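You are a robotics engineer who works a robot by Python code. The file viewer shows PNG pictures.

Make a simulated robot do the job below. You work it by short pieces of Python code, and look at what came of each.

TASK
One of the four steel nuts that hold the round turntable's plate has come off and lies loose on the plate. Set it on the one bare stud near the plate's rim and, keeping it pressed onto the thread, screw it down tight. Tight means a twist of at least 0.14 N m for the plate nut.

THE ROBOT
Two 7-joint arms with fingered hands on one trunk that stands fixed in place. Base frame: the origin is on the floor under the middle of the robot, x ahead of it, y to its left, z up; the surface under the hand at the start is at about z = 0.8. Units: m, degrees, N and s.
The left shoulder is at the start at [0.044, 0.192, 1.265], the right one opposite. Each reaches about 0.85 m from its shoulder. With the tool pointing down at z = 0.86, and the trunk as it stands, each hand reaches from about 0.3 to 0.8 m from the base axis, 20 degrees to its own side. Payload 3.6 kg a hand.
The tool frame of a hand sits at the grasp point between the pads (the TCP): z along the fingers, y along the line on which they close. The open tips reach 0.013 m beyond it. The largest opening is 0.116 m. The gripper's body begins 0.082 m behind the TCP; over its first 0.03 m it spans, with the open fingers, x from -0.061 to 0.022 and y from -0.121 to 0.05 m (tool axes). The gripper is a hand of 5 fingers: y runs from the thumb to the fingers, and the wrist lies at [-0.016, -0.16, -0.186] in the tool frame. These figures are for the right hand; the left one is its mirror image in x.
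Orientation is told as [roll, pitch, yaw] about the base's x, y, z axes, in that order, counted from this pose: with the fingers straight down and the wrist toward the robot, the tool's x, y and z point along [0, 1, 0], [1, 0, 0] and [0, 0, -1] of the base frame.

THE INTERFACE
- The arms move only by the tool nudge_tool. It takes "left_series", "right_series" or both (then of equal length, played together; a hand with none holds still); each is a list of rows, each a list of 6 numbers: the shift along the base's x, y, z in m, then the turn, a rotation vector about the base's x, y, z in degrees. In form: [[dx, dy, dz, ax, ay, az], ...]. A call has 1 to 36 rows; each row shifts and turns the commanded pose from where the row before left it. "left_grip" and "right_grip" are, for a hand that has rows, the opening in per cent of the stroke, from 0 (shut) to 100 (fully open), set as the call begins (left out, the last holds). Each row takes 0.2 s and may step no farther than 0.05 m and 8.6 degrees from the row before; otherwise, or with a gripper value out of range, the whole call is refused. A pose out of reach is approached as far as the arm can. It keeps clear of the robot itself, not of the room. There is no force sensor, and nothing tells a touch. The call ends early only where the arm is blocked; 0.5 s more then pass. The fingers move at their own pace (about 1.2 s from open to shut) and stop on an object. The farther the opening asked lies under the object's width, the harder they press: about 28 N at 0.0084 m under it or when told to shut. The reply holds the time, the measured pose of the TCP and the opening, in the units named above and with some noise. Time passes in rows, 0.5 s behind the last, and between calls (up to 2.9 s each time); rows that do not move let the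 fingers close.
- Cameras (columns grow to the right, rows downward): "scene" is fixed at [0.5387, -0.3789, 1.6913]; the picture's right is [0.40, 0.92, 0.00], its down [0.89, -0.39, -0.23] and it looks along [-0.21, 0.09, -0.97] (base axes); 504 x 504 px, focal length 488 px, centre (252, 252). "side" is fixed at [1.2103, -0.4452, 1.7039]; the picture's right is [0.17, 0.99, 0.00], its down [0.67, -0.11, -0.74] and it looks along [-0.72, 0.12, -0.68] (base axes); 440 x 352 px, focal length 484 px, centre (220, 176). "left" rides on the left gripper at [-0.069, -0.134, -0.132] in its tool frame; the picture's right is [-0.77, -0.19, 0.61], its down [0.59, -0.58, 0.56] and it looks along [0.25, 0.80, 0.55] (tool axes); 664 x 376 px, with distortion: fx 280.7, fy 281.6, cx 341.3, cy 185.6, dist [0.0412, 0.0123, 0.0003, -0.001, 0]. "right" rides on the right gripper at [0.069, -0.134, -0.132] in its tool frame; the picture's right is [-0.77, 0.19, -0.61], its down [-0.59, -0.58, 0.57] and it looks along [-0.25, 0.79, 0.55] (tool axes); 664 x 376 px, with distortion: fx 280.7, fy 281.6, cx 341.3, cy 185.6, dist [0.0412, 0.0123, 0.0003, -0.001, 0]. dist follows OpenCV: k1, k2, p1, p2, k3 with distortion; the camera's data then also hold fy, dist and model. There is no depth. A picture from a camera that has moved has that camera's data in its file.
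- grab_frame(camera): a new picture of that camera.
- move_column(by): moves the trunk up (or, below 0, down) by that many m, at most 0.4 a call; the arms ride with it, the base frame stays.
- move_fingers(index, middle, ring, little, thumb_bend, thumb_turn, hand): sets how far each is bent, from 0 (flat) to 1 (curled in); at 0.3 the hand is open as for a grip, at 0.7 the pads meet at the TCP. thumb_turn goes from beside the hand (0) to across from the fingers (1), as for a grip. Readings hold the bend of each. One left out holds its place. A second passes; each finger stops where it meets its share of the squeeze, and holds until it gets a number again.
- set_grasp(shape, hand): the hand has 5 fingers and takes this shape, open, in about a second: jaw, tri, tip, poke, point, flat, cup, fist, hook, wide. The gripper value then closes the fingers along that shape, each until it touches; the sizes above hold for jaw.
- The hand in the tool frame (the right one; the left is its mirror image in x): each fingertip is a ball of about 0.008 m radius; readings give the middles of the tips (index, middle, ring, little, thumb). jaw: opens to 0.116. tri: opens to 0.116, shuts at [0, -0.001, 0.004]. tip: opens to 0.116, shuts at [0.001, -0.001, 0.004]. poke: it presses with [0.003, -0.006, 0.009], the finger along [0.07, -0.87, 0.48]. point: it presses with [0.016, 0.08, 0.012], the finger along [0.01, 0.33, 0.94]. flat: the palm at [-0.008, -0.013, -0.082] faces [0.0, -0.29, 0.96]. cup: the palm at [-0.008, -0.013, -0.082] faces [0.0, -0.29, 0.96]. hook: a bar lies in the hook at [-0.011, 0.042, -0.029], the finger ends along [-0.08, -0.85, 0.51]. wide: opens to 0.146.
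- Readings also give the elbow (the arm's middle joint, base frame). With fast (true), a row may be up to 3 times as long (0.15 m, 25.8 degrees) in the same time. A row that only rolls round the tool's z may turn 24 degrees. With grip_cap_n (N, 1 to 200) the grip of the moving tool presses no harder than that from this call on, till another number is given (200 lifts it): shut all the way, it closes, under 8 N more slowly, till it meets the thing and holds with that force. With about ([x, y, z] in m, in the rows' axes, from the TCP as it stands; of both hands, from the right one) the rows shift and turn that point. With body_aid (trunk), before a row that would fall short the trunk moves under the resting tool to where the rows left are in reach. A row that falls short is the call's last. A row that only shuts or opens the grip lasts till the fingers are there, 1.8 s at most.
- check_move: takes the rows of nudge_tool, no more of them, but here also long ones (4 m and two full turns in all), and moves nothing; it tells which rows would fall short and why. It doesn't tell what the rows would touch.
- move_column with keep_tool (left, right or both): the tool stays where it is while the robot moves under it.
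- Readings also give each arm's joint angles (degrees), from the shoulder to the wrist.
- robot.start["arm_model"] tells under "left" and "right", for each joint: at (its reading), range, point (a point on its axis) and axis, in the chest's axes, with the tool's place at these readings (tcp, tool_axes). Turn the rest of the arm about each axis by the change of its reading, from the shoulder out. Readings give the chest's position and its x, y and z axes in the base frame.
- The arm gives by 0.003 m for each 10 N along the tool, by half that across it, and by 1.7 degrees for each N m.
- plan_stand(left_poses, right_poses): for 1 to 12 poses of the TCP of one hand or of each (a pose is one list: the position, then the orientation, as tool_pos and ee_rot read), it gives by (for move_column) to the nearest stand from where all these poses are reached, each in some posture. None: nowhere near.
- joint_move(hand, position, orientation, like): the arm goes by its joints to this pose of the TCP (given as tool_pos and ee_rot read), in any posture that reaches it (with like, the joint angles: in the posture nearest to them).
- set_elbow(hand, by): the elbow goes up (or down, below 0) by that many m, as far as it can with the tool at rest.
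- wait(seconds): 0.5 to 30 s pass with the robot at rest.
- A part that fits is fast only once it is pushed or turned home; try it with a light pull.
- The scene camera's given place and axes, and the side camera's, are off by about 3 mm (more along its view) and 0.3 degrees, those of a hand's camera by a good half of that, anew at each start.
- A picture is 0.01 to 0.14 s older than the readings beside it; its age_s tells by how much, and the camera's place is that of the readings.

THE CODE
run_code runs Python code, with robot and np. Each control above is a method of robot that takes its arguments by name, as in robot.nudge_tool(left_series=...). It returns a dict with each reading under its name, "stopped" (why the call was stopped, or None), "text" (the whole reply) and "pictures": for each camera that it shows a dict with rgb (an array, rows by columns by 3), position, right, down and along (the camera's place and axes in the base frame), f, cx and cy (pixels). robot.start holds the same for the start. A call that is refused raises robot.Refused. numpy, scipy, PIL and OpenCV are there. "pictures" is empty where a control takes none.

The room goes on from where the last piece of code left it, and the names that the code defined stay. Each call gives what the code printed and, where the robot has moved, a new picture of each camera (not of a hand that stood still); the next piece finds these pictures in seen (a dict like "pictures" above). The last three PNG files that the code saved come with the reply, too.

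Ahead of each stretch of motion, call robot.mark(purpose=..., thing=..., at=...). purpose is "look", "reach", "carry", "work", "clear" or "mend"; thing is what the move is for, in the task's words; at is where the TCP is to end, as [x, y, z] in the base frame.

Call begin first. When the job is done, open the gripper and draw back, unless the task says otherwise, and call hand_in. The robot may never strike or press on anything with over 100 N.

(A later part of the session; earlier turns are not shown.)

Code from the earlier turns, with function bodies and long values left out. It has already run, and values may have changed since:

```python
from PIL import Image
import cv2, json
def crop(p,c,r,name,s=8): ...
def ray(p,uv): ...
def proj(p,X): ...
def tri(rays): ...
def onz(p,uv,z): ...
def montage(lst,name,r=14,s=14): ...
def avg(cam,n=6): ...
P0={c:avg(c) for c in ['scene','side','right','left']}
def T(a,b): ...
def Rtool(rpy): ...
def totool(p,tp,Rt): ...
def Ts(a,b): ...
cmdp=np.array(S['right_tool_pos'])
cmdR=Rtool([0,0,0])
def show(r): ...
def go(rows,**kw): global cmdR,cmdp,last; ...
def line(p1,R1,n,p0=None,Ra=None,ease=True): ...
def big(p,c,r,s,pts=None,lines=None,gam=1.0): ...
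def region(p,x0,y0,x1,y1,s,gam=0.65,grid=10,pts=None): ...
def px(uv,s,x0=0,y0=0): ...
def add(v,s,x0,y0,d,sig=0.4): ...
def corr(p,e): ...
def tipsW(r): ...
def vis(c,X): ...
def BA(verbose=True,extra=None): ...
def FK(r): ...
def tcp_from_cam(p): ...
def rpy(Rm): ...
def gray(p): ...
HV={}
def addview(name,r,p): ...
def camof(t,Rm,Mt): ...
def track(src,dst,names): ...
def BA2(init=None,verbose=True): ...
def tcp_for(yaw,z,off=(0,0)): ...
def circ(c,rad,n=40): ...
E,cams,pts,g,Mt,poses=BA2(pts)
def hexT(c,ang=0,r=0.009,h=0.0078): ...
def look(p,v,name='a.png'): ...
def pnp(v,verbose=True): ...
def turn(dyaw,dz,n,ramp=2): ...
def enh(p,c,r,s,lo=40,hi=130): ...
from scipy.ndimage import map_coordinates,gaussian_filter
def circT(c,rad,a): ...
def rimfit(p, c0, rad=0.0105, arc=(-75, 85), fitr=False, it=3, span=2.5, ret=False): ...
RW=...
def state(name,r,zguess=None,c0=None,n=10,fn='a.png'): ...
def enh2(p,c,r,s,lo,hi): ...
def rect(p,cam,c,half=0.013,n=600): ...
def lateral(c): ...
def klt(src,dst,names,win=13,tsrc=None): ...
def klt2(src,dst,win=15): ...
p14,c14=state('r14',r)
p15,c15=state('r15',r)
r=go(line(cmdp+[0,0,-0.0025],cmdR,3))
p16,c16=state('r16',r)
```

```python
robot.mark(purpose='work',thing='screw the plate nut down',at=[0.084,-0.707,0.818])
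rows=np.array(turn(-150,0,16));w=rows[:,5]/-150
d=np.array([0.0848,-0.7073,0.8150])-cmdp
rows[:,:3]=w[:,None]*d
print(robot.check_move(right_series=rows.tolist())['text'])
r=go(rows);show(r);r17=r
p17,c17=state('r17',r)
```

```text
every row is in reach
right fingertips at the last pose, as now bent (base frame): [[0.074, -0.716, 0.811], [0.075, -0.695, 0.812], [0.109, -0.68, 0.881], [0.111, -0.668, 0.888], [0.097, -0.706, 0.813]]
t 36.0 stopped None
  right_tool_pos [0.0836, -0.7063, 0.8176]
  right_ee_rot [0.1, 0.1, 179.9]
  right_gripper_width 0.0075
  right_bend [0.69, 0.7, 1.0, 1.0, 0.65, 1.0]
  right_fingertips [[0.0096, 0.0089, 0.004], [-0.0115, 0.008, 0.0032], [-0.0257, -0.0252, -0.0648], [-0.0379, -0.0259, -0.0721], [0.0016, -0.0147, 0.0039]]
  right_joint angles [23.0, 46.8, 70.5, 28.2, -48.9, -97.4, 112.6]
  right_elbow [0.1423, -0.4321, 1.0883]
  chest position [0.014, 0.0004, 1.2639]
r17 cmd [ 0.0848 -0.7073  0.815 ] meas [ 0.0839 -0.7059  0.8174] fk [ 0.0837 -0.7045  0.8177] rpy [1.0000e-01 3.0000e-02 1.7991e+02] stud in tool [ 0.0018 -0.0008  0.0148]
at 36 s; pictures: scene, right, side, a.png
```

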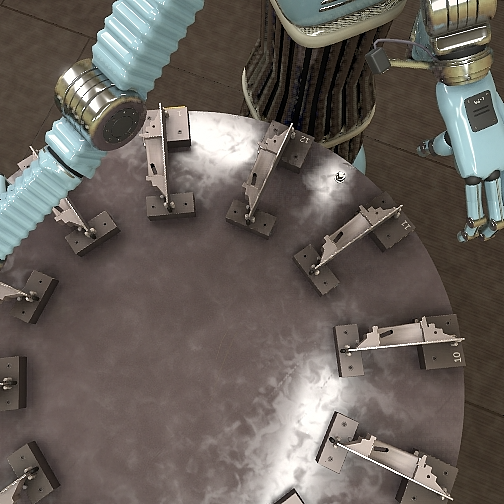

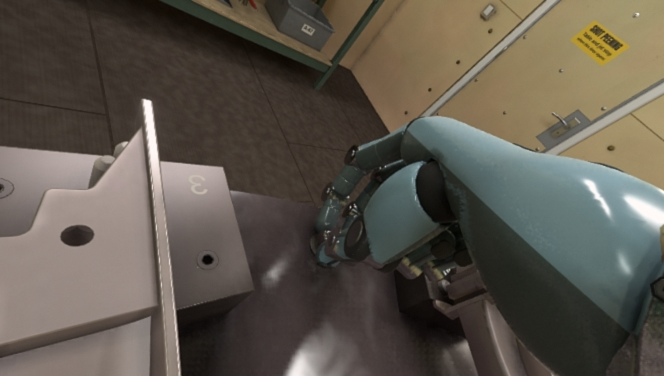

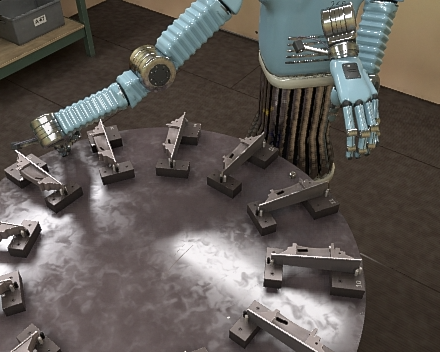

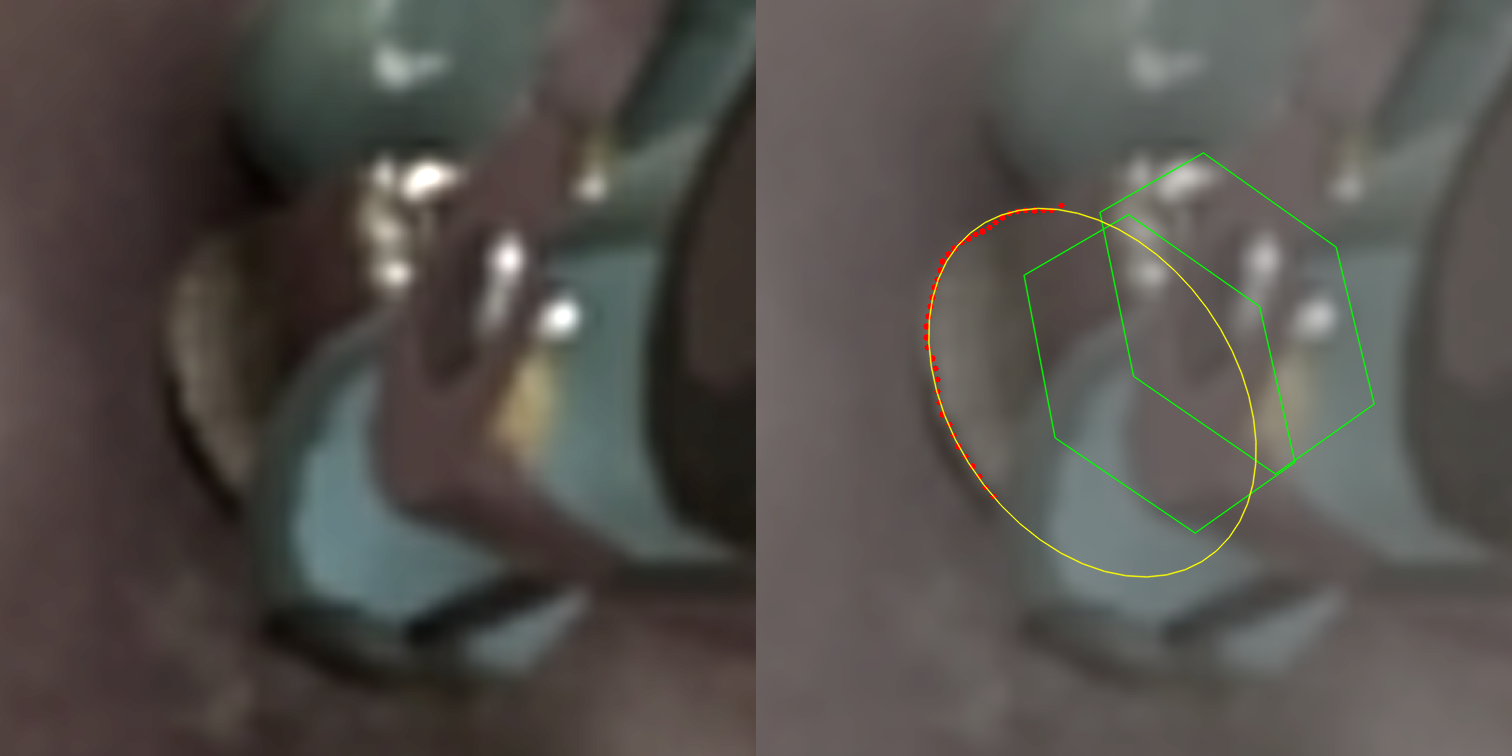

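```python
def stroke_rows(dyaw,target,n,ramp=2):
    rows=np.array(turn(dyaw,0,n,ramp));w=rows[:,5]/dyaw
    rows[:,:3]=w[:,None]*(np.array(target)-cmdp);return rows
rows=np.vstack([[[0,0,0.0005,0,0,0],[0,0,0.0005,0,0,0]],stroke_rows(180,[0.0833,-0.7063,0.8150],12)])
ck=robot.check_move(right_series=rows.tolist());print(ck['text'])
if 'every row' in ck['text']:
    r=go(rows,right_grip=24);show(r);r18=r
    p18,c18=state('r18',r)
```

```text
every row is in reach
right fingertips at the last pose, as now bent (base frame): [[0.091, -0.695, 0.813], [0.09, -0.716, 0.813], [0.057, -0.731, 0.882], [0.055, -0.743, 0.889], [0.068, -0.704, 0.814]]
t 40.9 stopped None
  right_tool_pos [0.0817, -0.7049, 0.8166]
  right_ee_rot [0.0, 0.0, 0.3]
  right_gripper_width 0.0275
  right_bend [0.6, 0.6, 0.95, 0.96, 0.6, 1.0]
  right_fingertips [[0.0086, 0.0221, 0.0038], [-0.0099, 0.0218, 0.0051], [-0.0257, -0.0259, -0.0515], [-0.0357, -0.0288, -0.0603], [0.0002, -0.0215, 0.0032]]
  right_joint angles [-25.8, 70.9, -38.8, 24.8, 24.3, 69.0, 57.9]
  right_elbow [-0.0446, -0.4799, 1.1605]
  chest position [0.0138, 0.0002, 1.2638]
r18 cmd [ 0.0833 -0.7063  0.816 ] meas [ 0.0817 -0.704   0.8168] fk [ 0.0811 -0.7028  0.8178] rpy [-0.05 -0.04  0.29] stud in tool [-0.0018  0.0008  0.0144]
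at 41 s; pictures: scene, right, side, a.png
```

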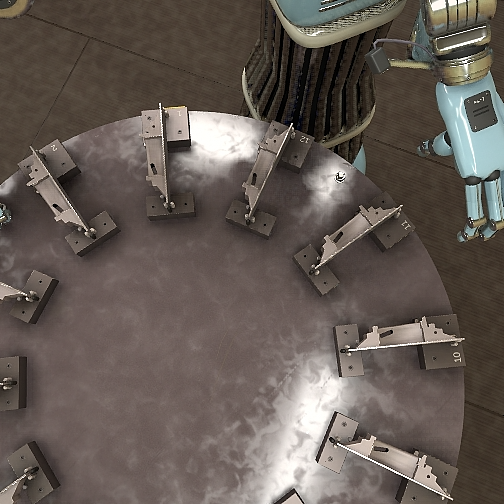

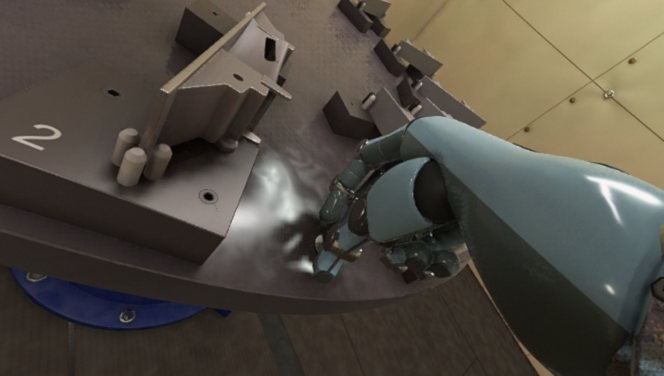

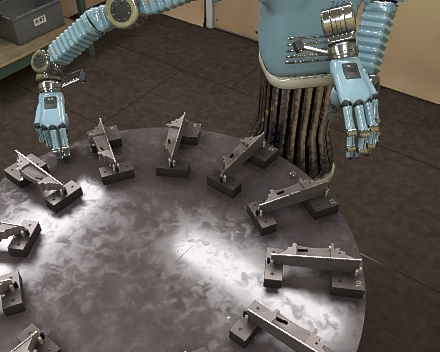

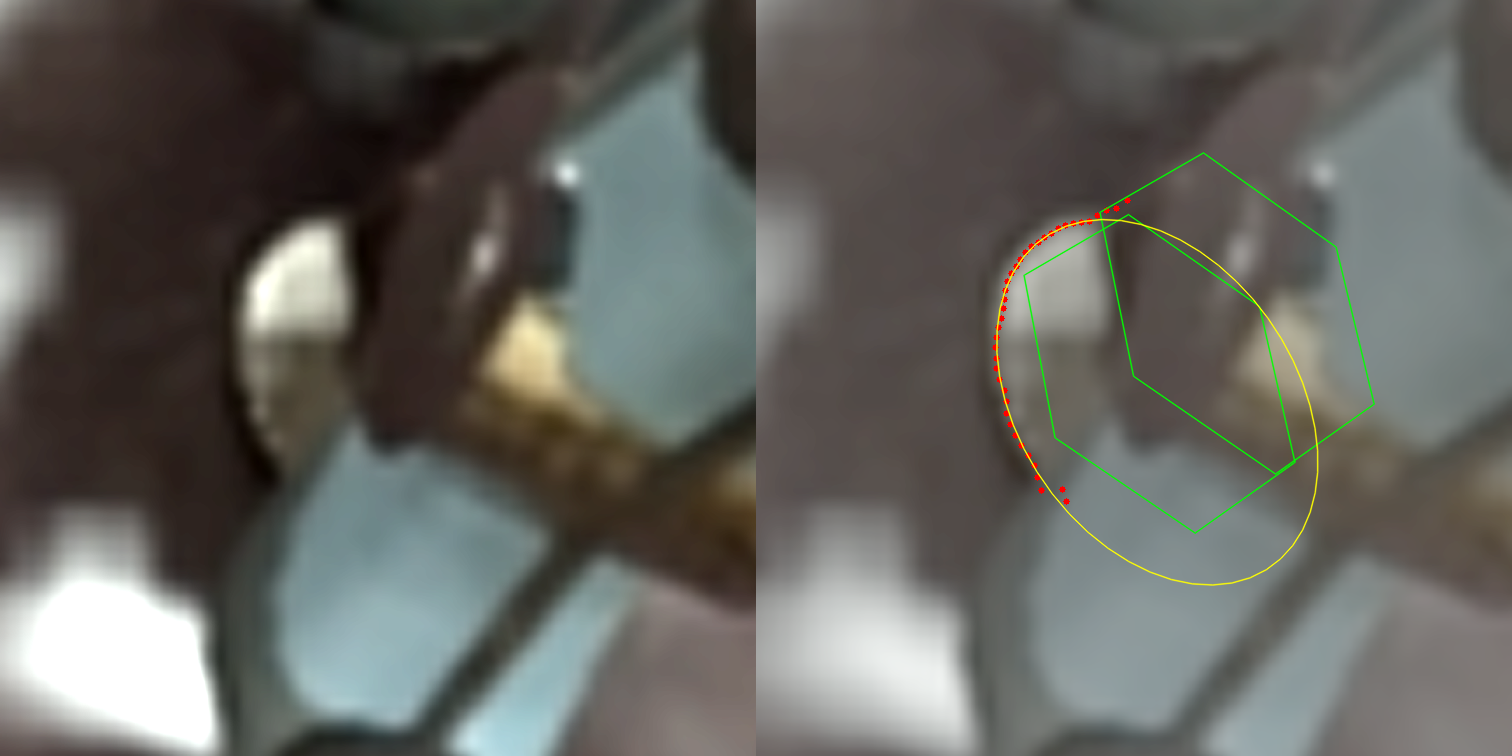

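```python
YK=[0,-30,-90,-150,-180];XK=[0.0843,0.0834,0.0838,0.0846,0.0853];YYK=[-0.7085,-0.7069,-0.7067,-0.7074,-0.7084]
def centre(y): return np.array([np.interp(-y,-np.array(YK),XK),np.interp(-y,-np.array(YK),YYK)])
def curyaw():
    y=rpy(cmdR)[2];return y-360 if y>90 else y
def build(wps):
    # wps: list of (yaw,z); the centre follows the measured one for each yaw
    rows=[];p=cmdp.copy();y=curyaw()
    for yy,z in wps:
        q=np.r_[centre(yy),z];rows.append(np.r_[q-p,0,0,yy-y]);p=q;y=yy
    return np.array(rows)
def sweep(y0,y1,z0,z1,n,ramp=2):
    w=np.cumsum(np.array(turn(1,0,n,ramp))[:,5]);return [(y0+(y1-y0)*x,z0+(z1-z0)*x) for x in w]
rows=build([(0,0.8165),(0,0.8165),(0,0.8165),(0,0.8148)]+sweep(0,-180,0.8148,0.8138,18))
ck=robot.check_move(right_series=rows.tolist());print(ck['text'])
if 'every row' in ck['text']:
    r=go(rows,right_grip=0);show(r);r19=r
    p19,c19=state('r19',r)
```

```text
every row is in reach
right fingertips at the last pose, as now bent (base frame): [[0.062, -0.716, 0.811], [0.062, -0.697, 0.81], [0.11, -0.681, 0.866], [0.113, -0.671, 0.875], [0.106, -0.707, 0.811]]
t 45.7 stopped None
  right_tool_pos [0.0846, -0.7047, 0.816]
  right_ee_rot [-0.3, -0.2, 179.8]
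  right_gripper_width 0.0076
  right_bend [0.67, 0.7, 1.0, 1.0, 0.66, 1.0]
  right_fingertips [[0.0083, 0.0118, 0.0053], [-0.0099, 0.0074, 0.0042], [-0.0263, -0.0251, -0.0653], [-0.0385, -0.0264, -0.072], [0.0013, -0.0138, 0.0029]]
  right_joint angles [21.9, 47.7, 66.1, 27.0, -43.7, -98.1, 113.8]
  right_elbow [0.1423, -0.4317, 1.0909]
  chest position [0.0161, -0.0002, 1.2626]
r19 cmd [ 0.0853 -0.7084  0.8138] meas [ 0.0842 -0.7039  0.8156] fk [ 0.0848 -0.7044  0.8154] rpy [ -0.3   -0.18 179.78] stud in tool [ 0.0032 -0.0014  0.0128]
at 46 s; pictures: scene, right, side, a.png
```

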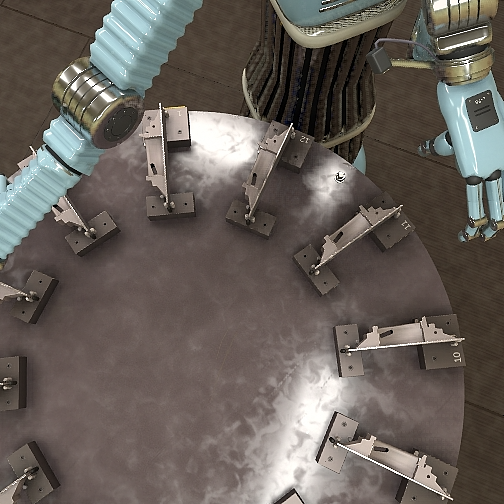

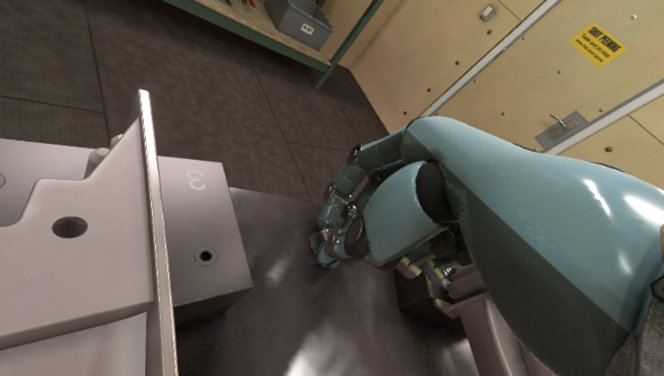

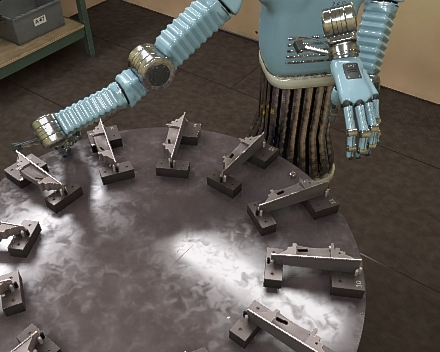

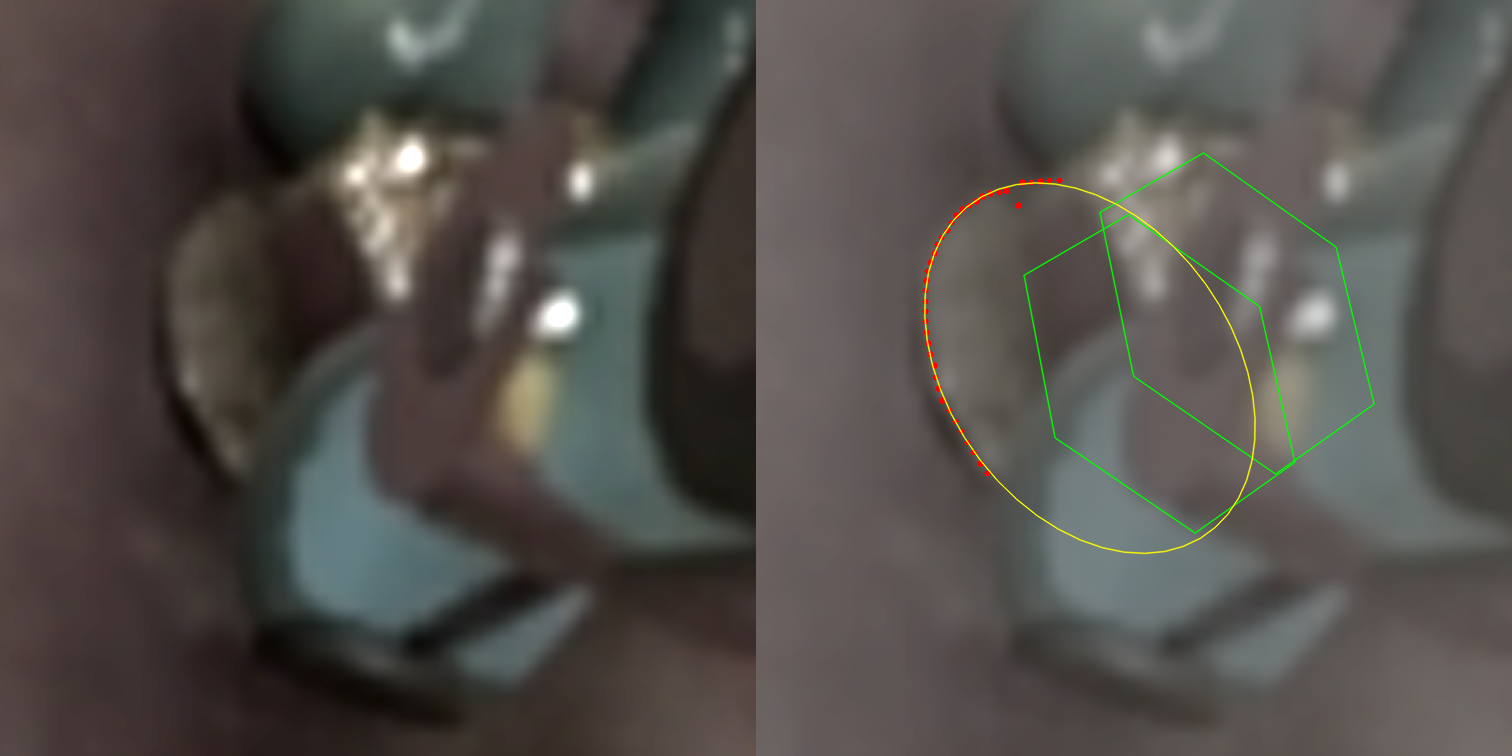

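```python
YK=[0,-30,-90,-160,-180];XK=[0.0843,0.0834,0.0838,0.0845,0.0853];YYK=[-0.7085,-0.7069,-0.7067,-0.7074,-0.7084]
rows=build([(-180,0.8146),(-180,0.8150)]+sweep(-180,-60,0.8150,0.8150,9))
ck=robot.check_move(right_series=rows.tolist());print(ck['text'])
if 'every row' in ck['text']:
    r=go(rows,right_grip=24);show(r);r20=r
    p20,c20=state('r20',r)
d=cv2.calcOpticalFlowPyrLK(gray(P0['scene']),gray(avg('scene',4)),np.array([[345,332],[435,358],[305,256],[344,424]],np.float32),None,winSize=(21,21))[0]-np.array([[345,332],[435,358],[305,256],[344,424]]);print('plate shift px',d.round(2).tolist())
```

```text
every row is in reach
right fingertips at the last pose, as now bent (base frame): [[0.096, -0.711, 0.811], [0.077, -0.716, 0.812], [0.047, -0.697, 0.882], [0.036, -0.702, 0.888], [0.076, -0.693, 0.813]]
t 49.8 stopped None
  right_tool_pos [0.0821, -0.7051, 0.8149]
  right_ee_rot [0.0, -0.2, -60.0]
  right_gripper_width 0.0285
  right_bend [0.6, 0.6, 0.95, 0.96, 0.6, 1.0]
  right_fingertips [[0.01, 0.0219, 0.005], [-0.0091, 0.0225, 0.0039], [-0.0248, -0.0264, -0.051], [-0.0364, -0.0298, -0.06], [0.0, -0.0227, 0.0035]]
  right_joint angles [-42.5, 30.5, 42.4, 89.4, 38.5, -31.1, 19.6]
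  right_elbow [-0.1746, -0.3434, 1.0794]
  chest position [0.0156, -0.0007, 1.2629]
r20 cmd [ 0.0836 -0.7068  0.815 ] meas [ 0.0825 -0.7051  0.8155] fk [ 0.0832 -0.7052  0.8155] rpy [  0.    -0.17 -59.92] stud in tool [0.0013 0.0006 0.0128]
plate shift px [[-0.09, -0.06], [-0.0, 0.01], [0.06, -0.15], [-0.04, -0.02]]
at 50 s; pictures: scene, right, side, a.png
```

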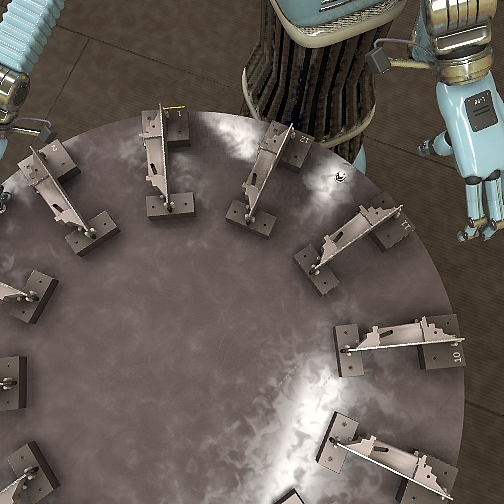

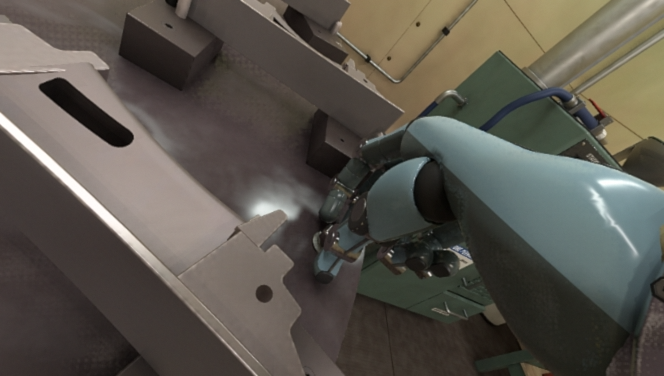

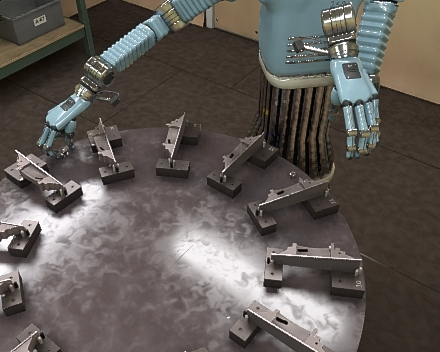

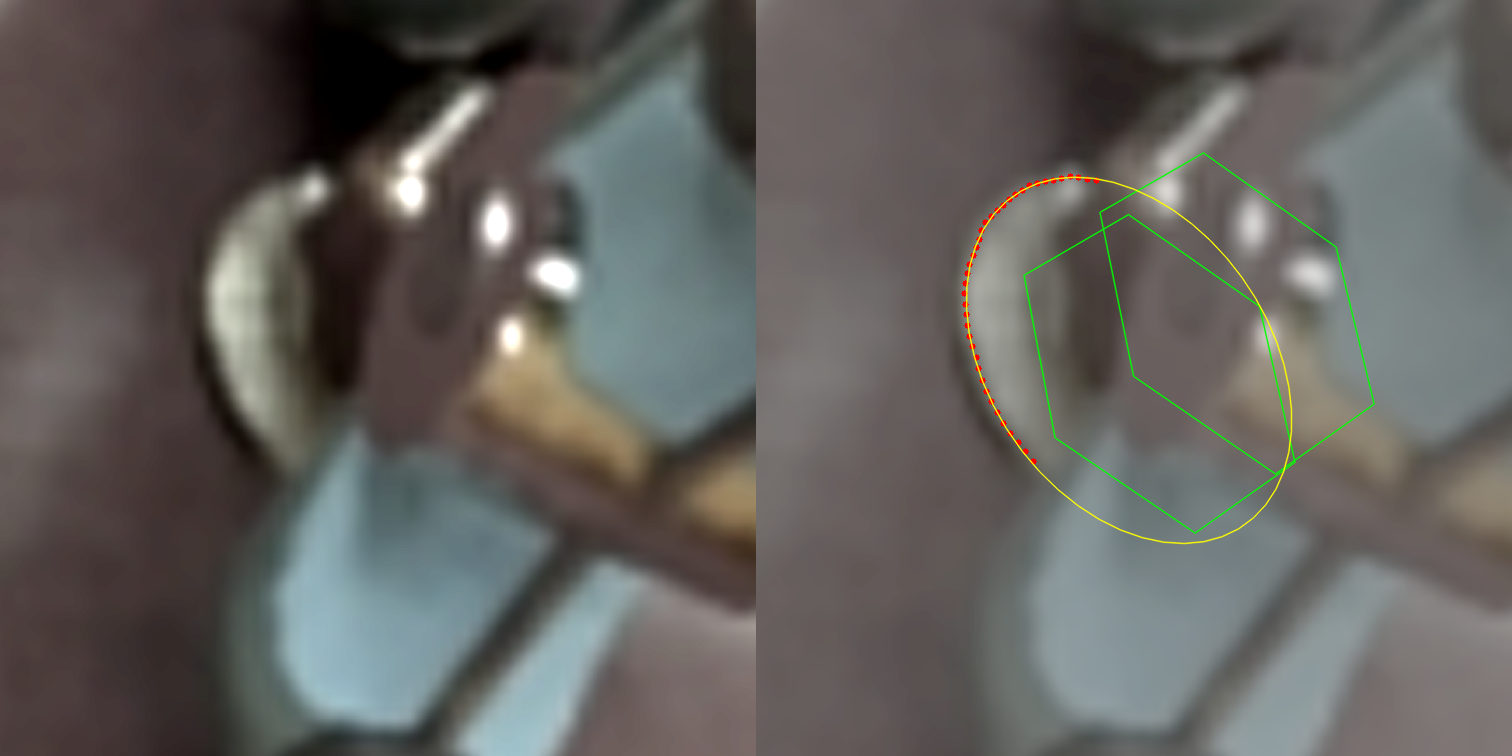

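```python
YK=[0,-40,-60,-100,-160,-180];XK=[0.0843,0.0842,0.0846,0.0846,0.0846,0.0853];YYK=[-0.7085,-0.7071,-0.7072,-0.7072,-0.7076,-0.7084]
TURNED=330;GAPS=[];K=20
def zgrip(): return max(0.8143,0.8086-0.0015*TURNED/360+0.0085)
def meas(name,r):
    p=avg('right',6);addview(name,r,p);t,Rm=HV[name][:2]
    tt=(2*t+FK(r))/3
    best=None
    c=Rm.T@(pts['Sw']-tt);c[:2]=0.5*c[:2]+0.5*np.array([0.0008,-0.0003])
    c,_=rimfit(p,c,rad=RW,arc=(-60,35),span=3.0)
    print(name,'t',r['time'],'stop',r['stopped'],'cmd',cmdp.round(4),'meas',tt.round(4),'rpy',rpy(Rm).round(1),'w',r['right_gripper_width'],'stud',(c*1000).round(1),'tips',(np.array(r['right_fingertips'])[[0,1,4]]*1000).round(1).tolist())
    return p,c
def tile(p,c,s=12):
    cc=proj(Mt,c)[0];M=np.array([[1/s,0,cc[0]-16],[0,1/s,cc[1]-22]])
    a=cv2.warpAffine(p['rgb'].astype(np.float32),M,(30*s,38*s),flags=cv2.INTER_CUBIC|cv2.WARP_INVERSE_MAP)
    a=(np.clip((a-5)/130,0,1)**0.8*255).astype(np.uint8).copy()
    L=(proj(Mt,circT(c,RW,np.linspace(0,6.29,50)))-[cc[0]-16,cc[1]-22])*s
    cv2.polylines(a,[np.round(L*16).astype(np.int32)],False,(255,255,0),1,cv2.LINE_AA,4)
    return a
def screw(y1=-160,n=10,cap=None):
    global TURNED,K
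    y0=curyaw();z=zgrip()
    rows=build([(y0,z),(y0,z),(y0,z-0.0016)]+sweep(y0,y1,z-0.0016,z-0.0016+0.0015*(y1-y0)/360,n))
    kw={} if cap is None else {'grip_cap_n':cap}
    r=go(rows,right_grip=0,**kw);TURNED+=y0-y1;K+=1
    return (r,)+meas('r%d'%K,r)
def back(y1=-40,n=9):
    global K
    y0=curyaw();z=zgrip()
    rows=build([(y0,z-0.0003),(y0,z)]+sweep(y0,y1,z,z,n))
    r=go(rows,right_grip=24);K+=1
    return (r,)+meas('r%d'%K,r)
TL=[tile(p20,c20)];TG=[]
for i in range(3):
    r,p,c=screw(n=9 if i==0 else 10);TG.append(tile(p,c))
    if r['stopped'] or abs(r['right_ee_rot'][2]+160)>1.5:break
    r,p,c=back();TL.append(tile(p,c))
    if r['stopped']:break
Image.fromarray(np.hstack(TL)).save('a.png');Image.fromarray(np.hstack(TG)).save('b.png');print(TURNED);show(r)
```

```text
r21 t 52.7 stop None cmd [ 0.0846 -0.7076  0.8137] meas [ 0.0824 -0.7049  0.8146] rpy [-2.0e-01 -1.0e-01 -1.6e+02] w 0.0079 stud [ 2.4 -1.9 12.1] tips [[8.8, 10.6, 3.4], [-9.0, 7.7, 4.6], [-1.0, -14.7, 3.1]]
r22 t 55.6 stop None cmd [ 0.0842 -0.7071  0.8153] meas [ 0.0828 -0.7057  0.8164] rpy [ -0.1   0.  -39.9] w 0.0268 stud [ 0.9  0.6 13.8] tips [[10.3, 21.9, 4.0], [-8.7, 21.8, 3.6], [0.1, -21.8, 4.8]]
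r23 t 59.6 stop None cmd [ 0.0846 -0.7076  0.8132] meas [ 0.0823 -0.7049  0.8146] rpy [   0.2   -0.2 -159.9] w 0.0065 stud [ 2.7 -2.6 12. ] tips [[10.1, 9.7, 5.3], [-9.6, 7.5, 4.2], [-0.3, -15.2, 3.4]]
r24 t 62.2 stop None cmd [ 0.0842 -0.7071  0.8148] meas [ 0.0826 -0.7066  0.8163] rpy [  0.1   0.2 -39.9] w 0.0268 stud [ 1.   0.7 13.8] tips [[9.6, 21.7, 5.0], [-9.3, 22.2, 5.2], [0.0, -22.3, 4.1]]
r25 t 66.2 stop None cmd [ 0.0846 -0.7076  0.8127] meas [ 0.0842 -0.7042  0.8152] rpy [-3.000e-01  1.000e-01 -1.596e+02] w 0.0051 stud [ 2.3  0.5 12.6] tips [[9.2, 13.1, 4.4], [-8.9, 10.2, 4.2], [-0.9, -13.0, 3.6]]
r26 t 68.8 stop None cmd [ 0.0842 -0.7071  0.8143] meas [ 0.0824 -0.7047  0.8148] rpy [ -0.3  -0.1 -40. ] w 0.0258 stud [ 0.6  0.4 12.2] tips [[9.6, 22.6, 4.2], [-8.8, 21.7, 4.2], [-0.2, -23.1, 4.5]]
670.0
t 68.8 stopped None
  right_tool_pos [0.0813, -0.7048, 0.8153]
  right_ee_rot [-0.2, -0.1, -40.1]
  right_gripper_width 0.0258
  right_bend [0.6, 0.6, 0.95, 0.96, 0.59, 1.0]
  right_fingertips [[0.0096, 0.0226, 0.0042], [-0.0088, 0.0217, 0.0042], [-0.0257, -0.0261, -0.0515], [-0.0373, -0.0293, -0.0596], [-0.0002, -0.0231, 0.0045]]
  right_joint angles [-42.6, 34.6, 44.5, 77.4, 86.0, -31.0, -37.2]
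  right_elbow [-0.1697, -0.362, 1.0952]
  chest position [0.0144, 0.0004, 1.2632]
at 69 s; pictures: scene, right, side, a.png, b.png
```

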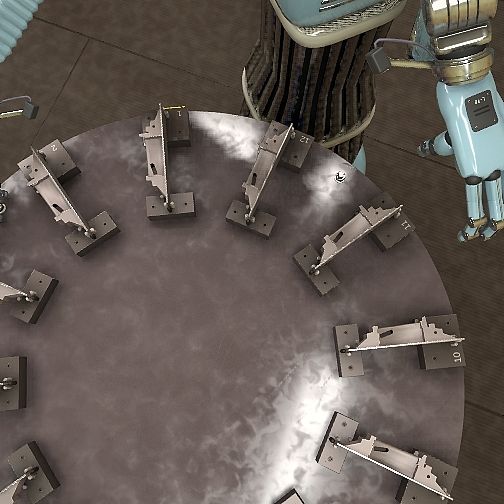

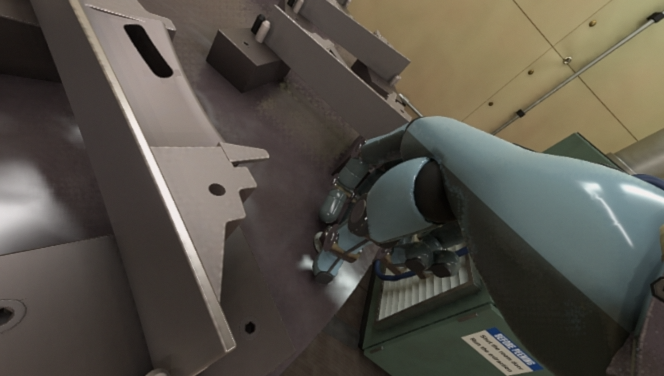

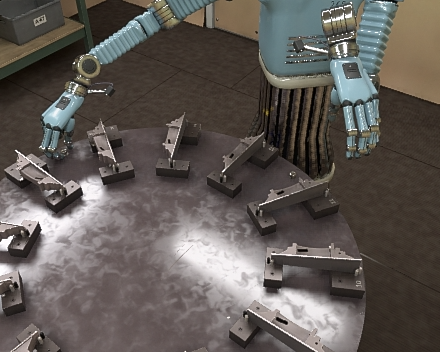

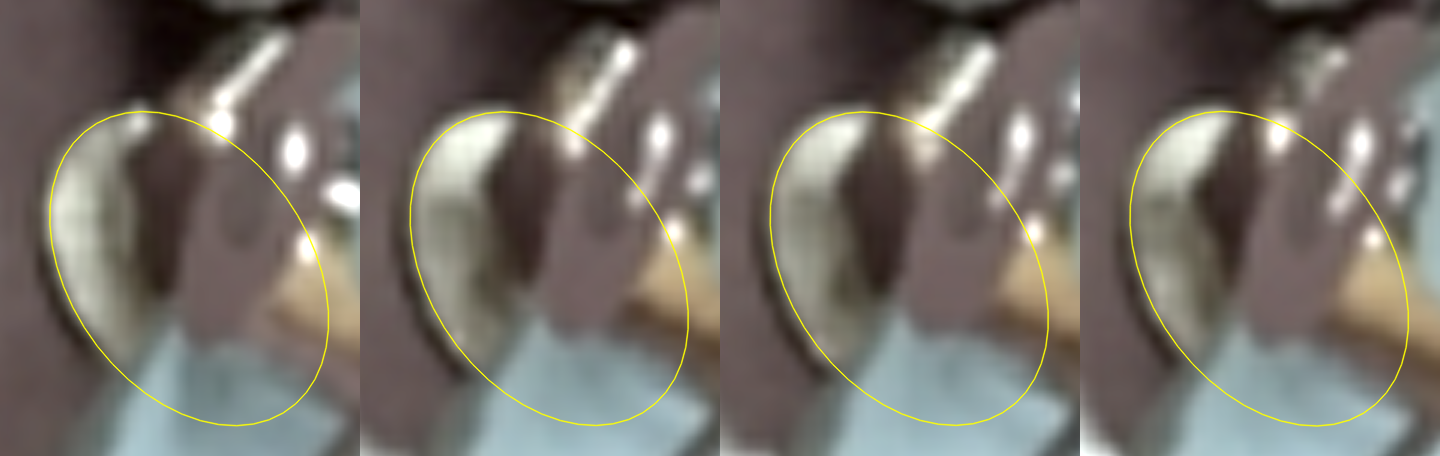

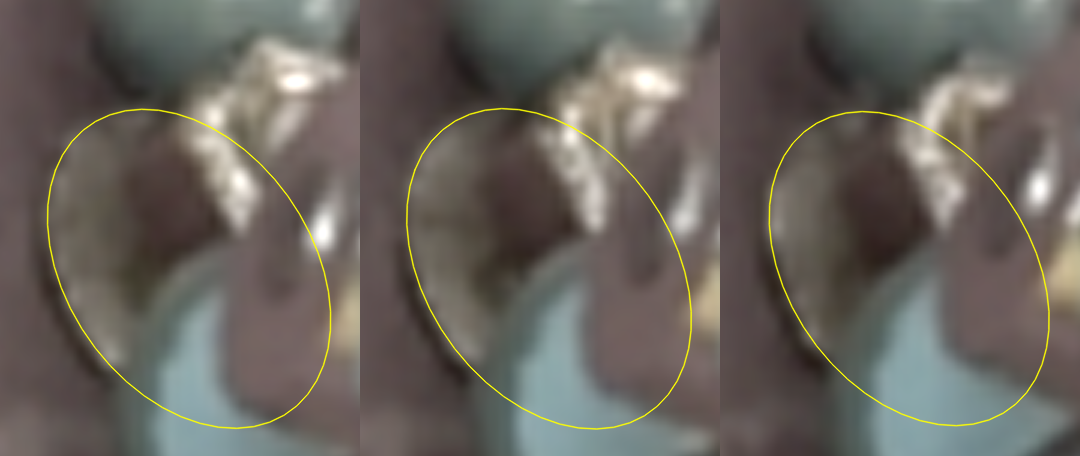

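```python
RN=0.0092
def nutlines(c,h,phi):
    a=np.radians(phi+60*np.arange(7))
    B=np.c_[c[0]+RN*np.cos(a),c[1]+RN*np.sin(a),np.full(7,c[2]-h)];Tp=B-[0,0,0.008]
    return B,Tp
def hexfit(p,c,hs=np.arange(-0.001,0.0081,0.0001),phis=np.arange(-30,30.1,1)):
    G=gray(p).astype(float);best=[];SC=np.zeros((len(hs),len(phis)))
    from scipy.ndimage import spline_filter
    Gs=spline_filter(G)
    # silhouette of the nut against the washer: the left-hand outline of the projected prism
    Wc=proj(Mt,circT(c,RW-0.0007,np.linspace(0,6.283,40))).astype(np.float32)
    vc=proj(Mt,c)[0][1]
    vs=np.linspace(vc-11.5,vc+2.0,28)
    for i,h in enumerate(hs):
        for j,ph in enumerate(phis):
            B,Tp=nutlines(c,h,ph);U=proj(Mt,np.vstack([B[:6],Tp[:6]]))
            H=cv2.convexHull(U.astype(np.float32))[:,0];k0=H[:,1].argmin();k1=H[:,1].argmax()
            A=np.roll(H,-k0,0);m=(k1-k0)%len(H);s1=A[:m+1];s2=np.vstack([A[:1],A[:m-1:-1]])
            Lf=s1 if s1[:,0].mean()<s2[:,0].mean() else s2
            us=np.interp(vs,Lf[:,1],Lf[:,0])
            a=map_coordinates(Gs,[vs,us-0.6],prefilter=False);b=map_coordinates(Gs,[vs,us+0.6],prefilter=False)
            SC[i,j]=np.mean((a-b)/(a+b+10))
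    i,j=np.unravel_index(SC.argmax(),SC.shape);return hs[i],phis[j],SC.max()
def cfor(name):
    t,Rm,p=HV[name];c=Rm.T@(pts['Sw']-t);c[:2]=0.5*c[:2]+0.5*np.array([0.0008,-0.0003])
    return rimfit(p,c,rad=RW,arc=(-60,35),span=3.0)[0]
def tile2(name):
    p=HV[name][2];c=cfor(name);h,ph,sc_=hexfit(p,c);print(name,'h mm',round(h*1000,1),'phi',ph,round(sc_,3))
    a=tile(p,c);cc=proj(Mt,c)[0];B,Tp=nutlines(c,h,ph)
    for X in [B,Tp]+[np.array([B[i],Tp[i]]) for i in range(6)]:
        cv2.polylines(a,[np.round((proj(Mt,X)-[cc[0]-16,cc[1]-22])*12*16).astype(np.int32)],False,(0,255,0),1,cv2.LINE_AA,4)
    return a,h,ph
ims=[tile2(n)[0] for n in ['r16','r18','r19','r20','r21','r22','r23','r24','r25','r26']]
Image.fromarray(np.vstack([np.hstack(ims[:5]),np.hstack(ims[5:])])).save('a.png')
```

```text
r16 h mm 5.9 phi 9.0 0.096
r18 h mm 6.3 phi 13.0 0.274
r19 h mm 3.0 phi -13.0 0.072
r20 h mm 5.0 phi -5.0 0.214
r21 h mm 4.2 phi 2.0 0.067
r22 h mm 5.2 phi -20.0 0.236
r23 h mm 1.7 phi -12.0 0.075
r24 h mm 4.5 phi -17.0 0.244
r25 h mm 4.2 phi -6.0 0.089
r26 h mm 4.3 phi -21.0 0.238
at 69 s; pictures: a.png
```

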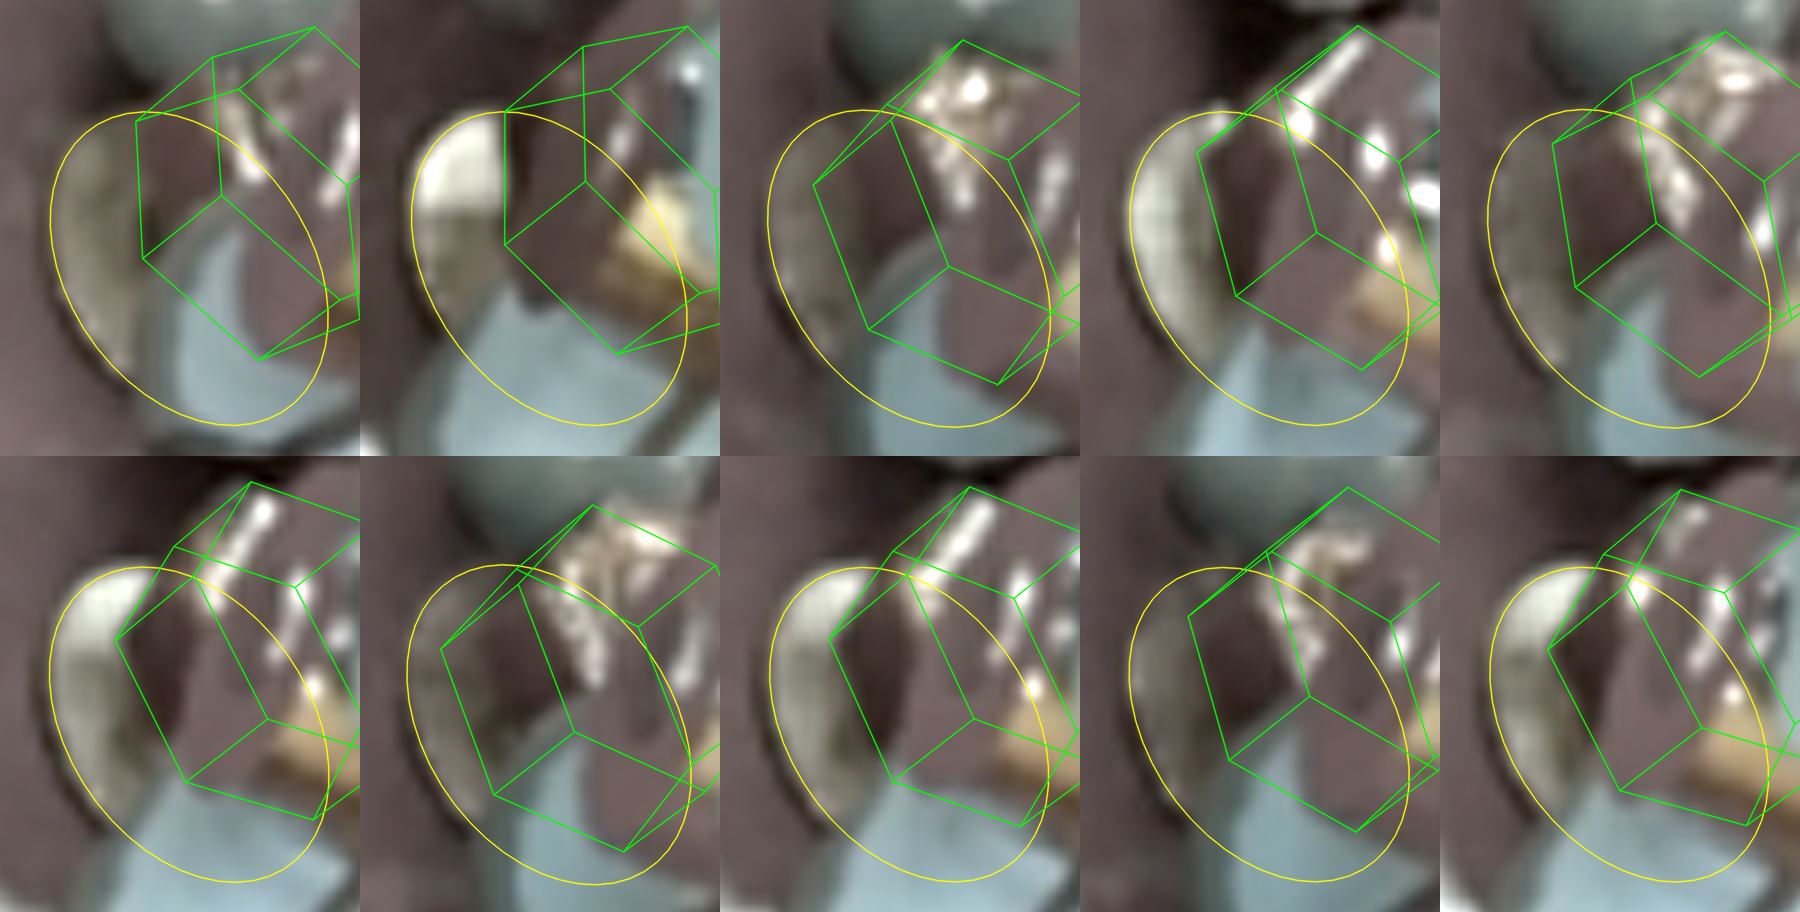

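```python
YK=[0,-32,-100,-160,-180];XK=[0.0850,0.0850,0.0854,0.0858,0.0860];YYK=[-0.7085,-0.7075,-0.7080,-0.7090,-0.7095]
def zgrip(): return max(0.8146,0.8158-0.0015*(TURNED-670)/360)
def back(y1=-33,n=9):
    global K
    y0=curyaw();z=zgrip()
    rows=build([(y0,z-0.0003),(y0,z)]+sweep(y0,y1,z,z,n))
    r=go(rows,right_grip=27);K+=1
    return (r,)+meas('r%d'%K,r)
def cycles(n):
    global r,TURNED
    TL=[];TG=[]
    for i in range(n):
        T0=TURNED
        r,p,c=screw(n=11);TG.append(tile(p,c));TURNED=T0+120
        if r['stopped'] or abs(r['right_ee_rot'][2]+160)>1.0:break
        r,p,c=back();a,h,ph=tile2('r%d'%K);TL.append(a)
        if r['stopped'] or h<0.0012:break
    if TL:Image.fromarray(np.hstack(TL)).save('a.png')
    Image.fromarray(np.hstack(TG)).save('b.png');print(TURNED)
cycles(4)
```

```text
r27 t 72.0 stop None cmd [ 0.0858 -0.709   0.8137] meas [ 0.0833 -0.7085  0.8143] rpy [-2.000e-01 -1.000e-01 -1.602e+02] w 0.0086 stud [-0.9 -1.7 11.8] tips [[8.4, 8.2, 4.0], [-9.8, 11.0, 4.1], [1.4, -15.2, 3.3]]
r28 t 74.7 stop None cmd [ 0.085  -0.7075  0.8153] meas [ 0.083  -0.706   0.8155] rpy [ -0.2  -0.2 -33. ] w 0.0324 stud [ 0.8 -0.5 13. ] tips [[9.2, 23.0, 4.6], [-9.8, 22.7, 4.8], [0.1, -23.6, 4.1]]
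r28 h mm 4.1 phi 28.0 0.239
r29 t 78.6 stop None cmd [ 0.0858 -0.709   0.8132] meas [ 0.0829 -0.7078  0.8146] rpy [ 2.000e-01 -1.000e-01 -1.598e+02] w 0.0072 stud [-0.6 -2.3 12. ] tips [[9.4, 7.9, 4.0], [-8.8, 10.6, 4.8], [0.6, -15.7, 3.5]]
r30 t 81.5 stop None cmd [ 0.085  -0.7075  0.8148] meas [ 0.0842 -0.706   0.8151] rpy [ -0.1  -0.2 -32.8] w 0.0325 stud [ 0.7 -1.1 12.5] tips [[9.9, 22.8, 5.3], [-10.3, 23.7, 5.2], [-0.5, -25.6, 4.4]]
r30 h mm 3.6 phi 26.0 0.256
r31 t 85.3 stop None cmd [ 0.0858 -0.709   0.8127] meas [ 0.0831 -0.7095  0.8136] rpy [   0.4   -0.3 -159.7] w 0.0081 stud [-2.3 -2.9 11. ] tips [[8.7, 5.6, 4.2], [-10.0, 11.3, 4.6], [0.4, -15.1, 3.5]]
r32 t 88.1 stop None cmd [ 0.085  -0.7075  0.8146] meas [ 0.0847 -0.7056  0.8142] rpy [ -0.2  -0.  -32.8] w 0.0303 stud [ 0.2 -2.  11.6] tips [[9.2, 23.3, 3.9], [-10.2, 23.8, 5.2], [0.3, -23.2, 3.7]]
r32 h mm 3.2 phi 22.0 0.287
r33 t 92.5 stop None cmd [ 0.0858 -0.709   0.8125] meas [ 0.0846 -0.708   0.8137] rpy [ 3.000e-01 -1.000e-01 -1.603e+02] w 0.0086 stud [-1.3 -0.5 11.1] tips [[9.1, 9.3, 4.3], [-8.7, 12.7, 4.3], [-1.2, -13.8, 3.6]]
r34 t 95.3 stop None cmd [ 0.085  -0.7075  0.8146] meas [ 0.0838 -0.7073  0.8147] rpy [  0.    0.3 -32.8] w 0.0328 stud [ 0.4 -1.2 12.1] tips [[10.3, 24.1, 5.0], [-9.5, 24.1, 3.4], [-0.5, -23.4, 4.3]]
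r34 h mm 2.7 phi 24.0 0.265
1150.0
at 95 s; pictures: scene, right, side, a.png, b.png
```

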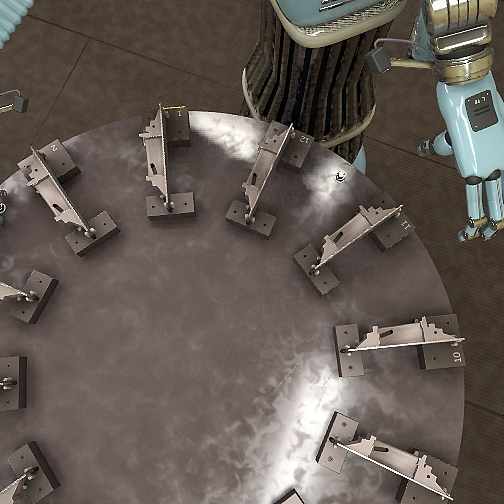

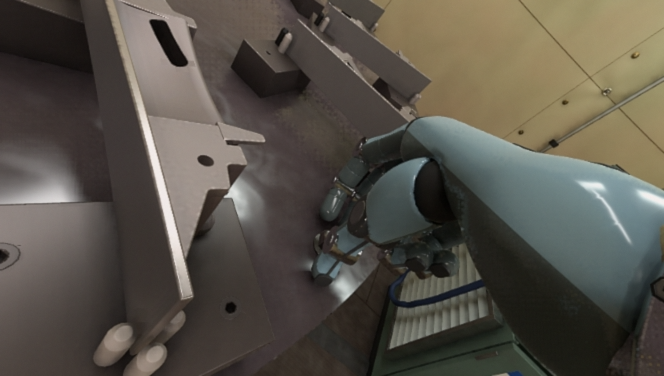

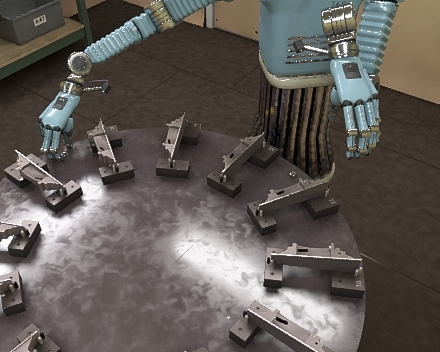

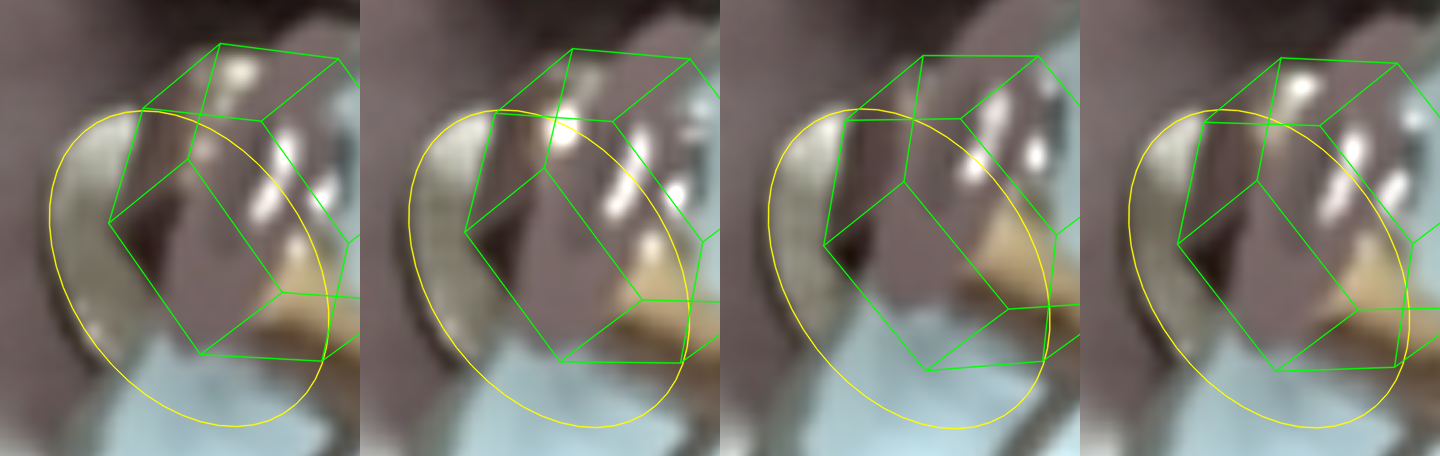

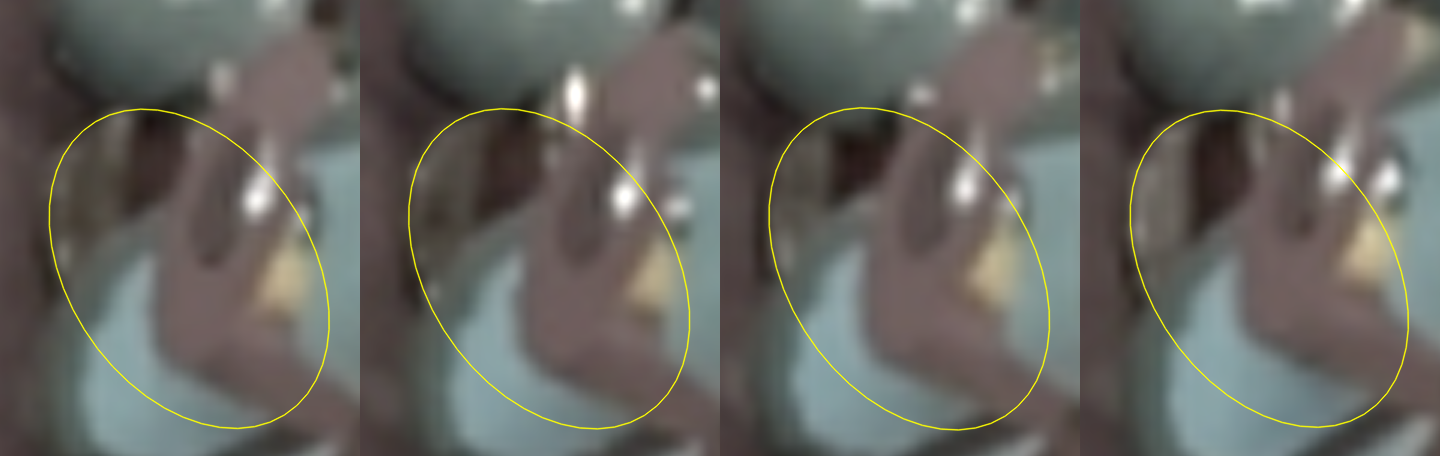

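```python
YK=[0,-32,-100,-160,-180];XK=[0.0845,0.0845,0.0854,0.0862,0.0862];YYK=[-0.7085,-0.7071,-0.7075,-0.7081,-0.7090]
def zgrip(): return 0.8150
_back=back
def back(y1=-38,n=9): return _back(y1,n)
cycles(3)
```

```text
r35 t 99.3 stop None cmd [ 0.0862 -0.7081  0.8129] meas [ 0.0852 -0.7082  0.8132] rpy [ 2.000e-01 -1.000e-01 -1.601e+02] w 0.0082 stud [-1.6 -0.8 10.6] tips [[8.9, 7.6, 3.7], [-9.4, 13.3, 3.9], [-0.6, -13.3, 2.3]]
r36 t 101.9 stop None cmd [ 0.0846 -0.7071  0.815 ] meas [ 0.0835 -0.7054  0.8148] rpy [  0.   -0.2 -38. ] w 0.03 stud [-0.5 -0.1 12.2] tips [[10.3, 24.1, 4.0], [-9.5, 23.9, 4.5], [0.6, -23.0, 3.8]]
r36 h mm 2.1 phi 18.0 0.35
r37 t 105.8 stop None cmd [ 0.0862 -0.7081  0.8129] meas [ 0.0838 -0.7087  0.8135] rpy [   0.3   -0.2 -160. ] w 0.0054 stud [-1.2 -2.9 10.9] tips [[9.0, 5.7, 3.6], [-7.8, 10.9, 4.4], [-1.6, -15.5, 3.4]]
r38 t 108.7 stop None cmd [ 0.0846 -0.7071  0.815 ] meas [ 0.0845 -0.7049  0.8142] rpy [  0.    0.2 -38. ] w 0.0309 stud [-0.3 -0.9 11.6] tips [[9.4, 24.2, 4.5], [-8.1, 24.1, 3.7], [-0.3, -24.3, 3.9]]
r38 h mm 1.6 phi 15.0 0.375
r39 t 112.5 stop None cmd [ 0.0862 -0.7081  0.8129] meas [ 0.0872 -0.7102  0.8143] rpy [   0.5   -0.3 -159.6] w 0.0094 stud [-3.6  1.8 11.6] tips [[9.8, 6.5, 3.4], [-9.5, 15.9, 4.0], [-2.8, -13.2, 4.2]]
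r40 t 115.3 stop None cmd [ 0.0846 -0.7071  0.815 ] meas [ 0.0848 -0.7051  0.8153] rpy [ -0.    0.  -37.7] w 0.0305 stud [-1.2 -0.1 12.7] tips [[9.2, 22.9, 5.0], [-8.2, 23.3, 4.8], [0.1, -24.3, 3.5]]
r40 h mm 1.3 phi -14.0 0.286
1510.0
at 115 s; pictures: scene, right, side, a.png, b.png
```

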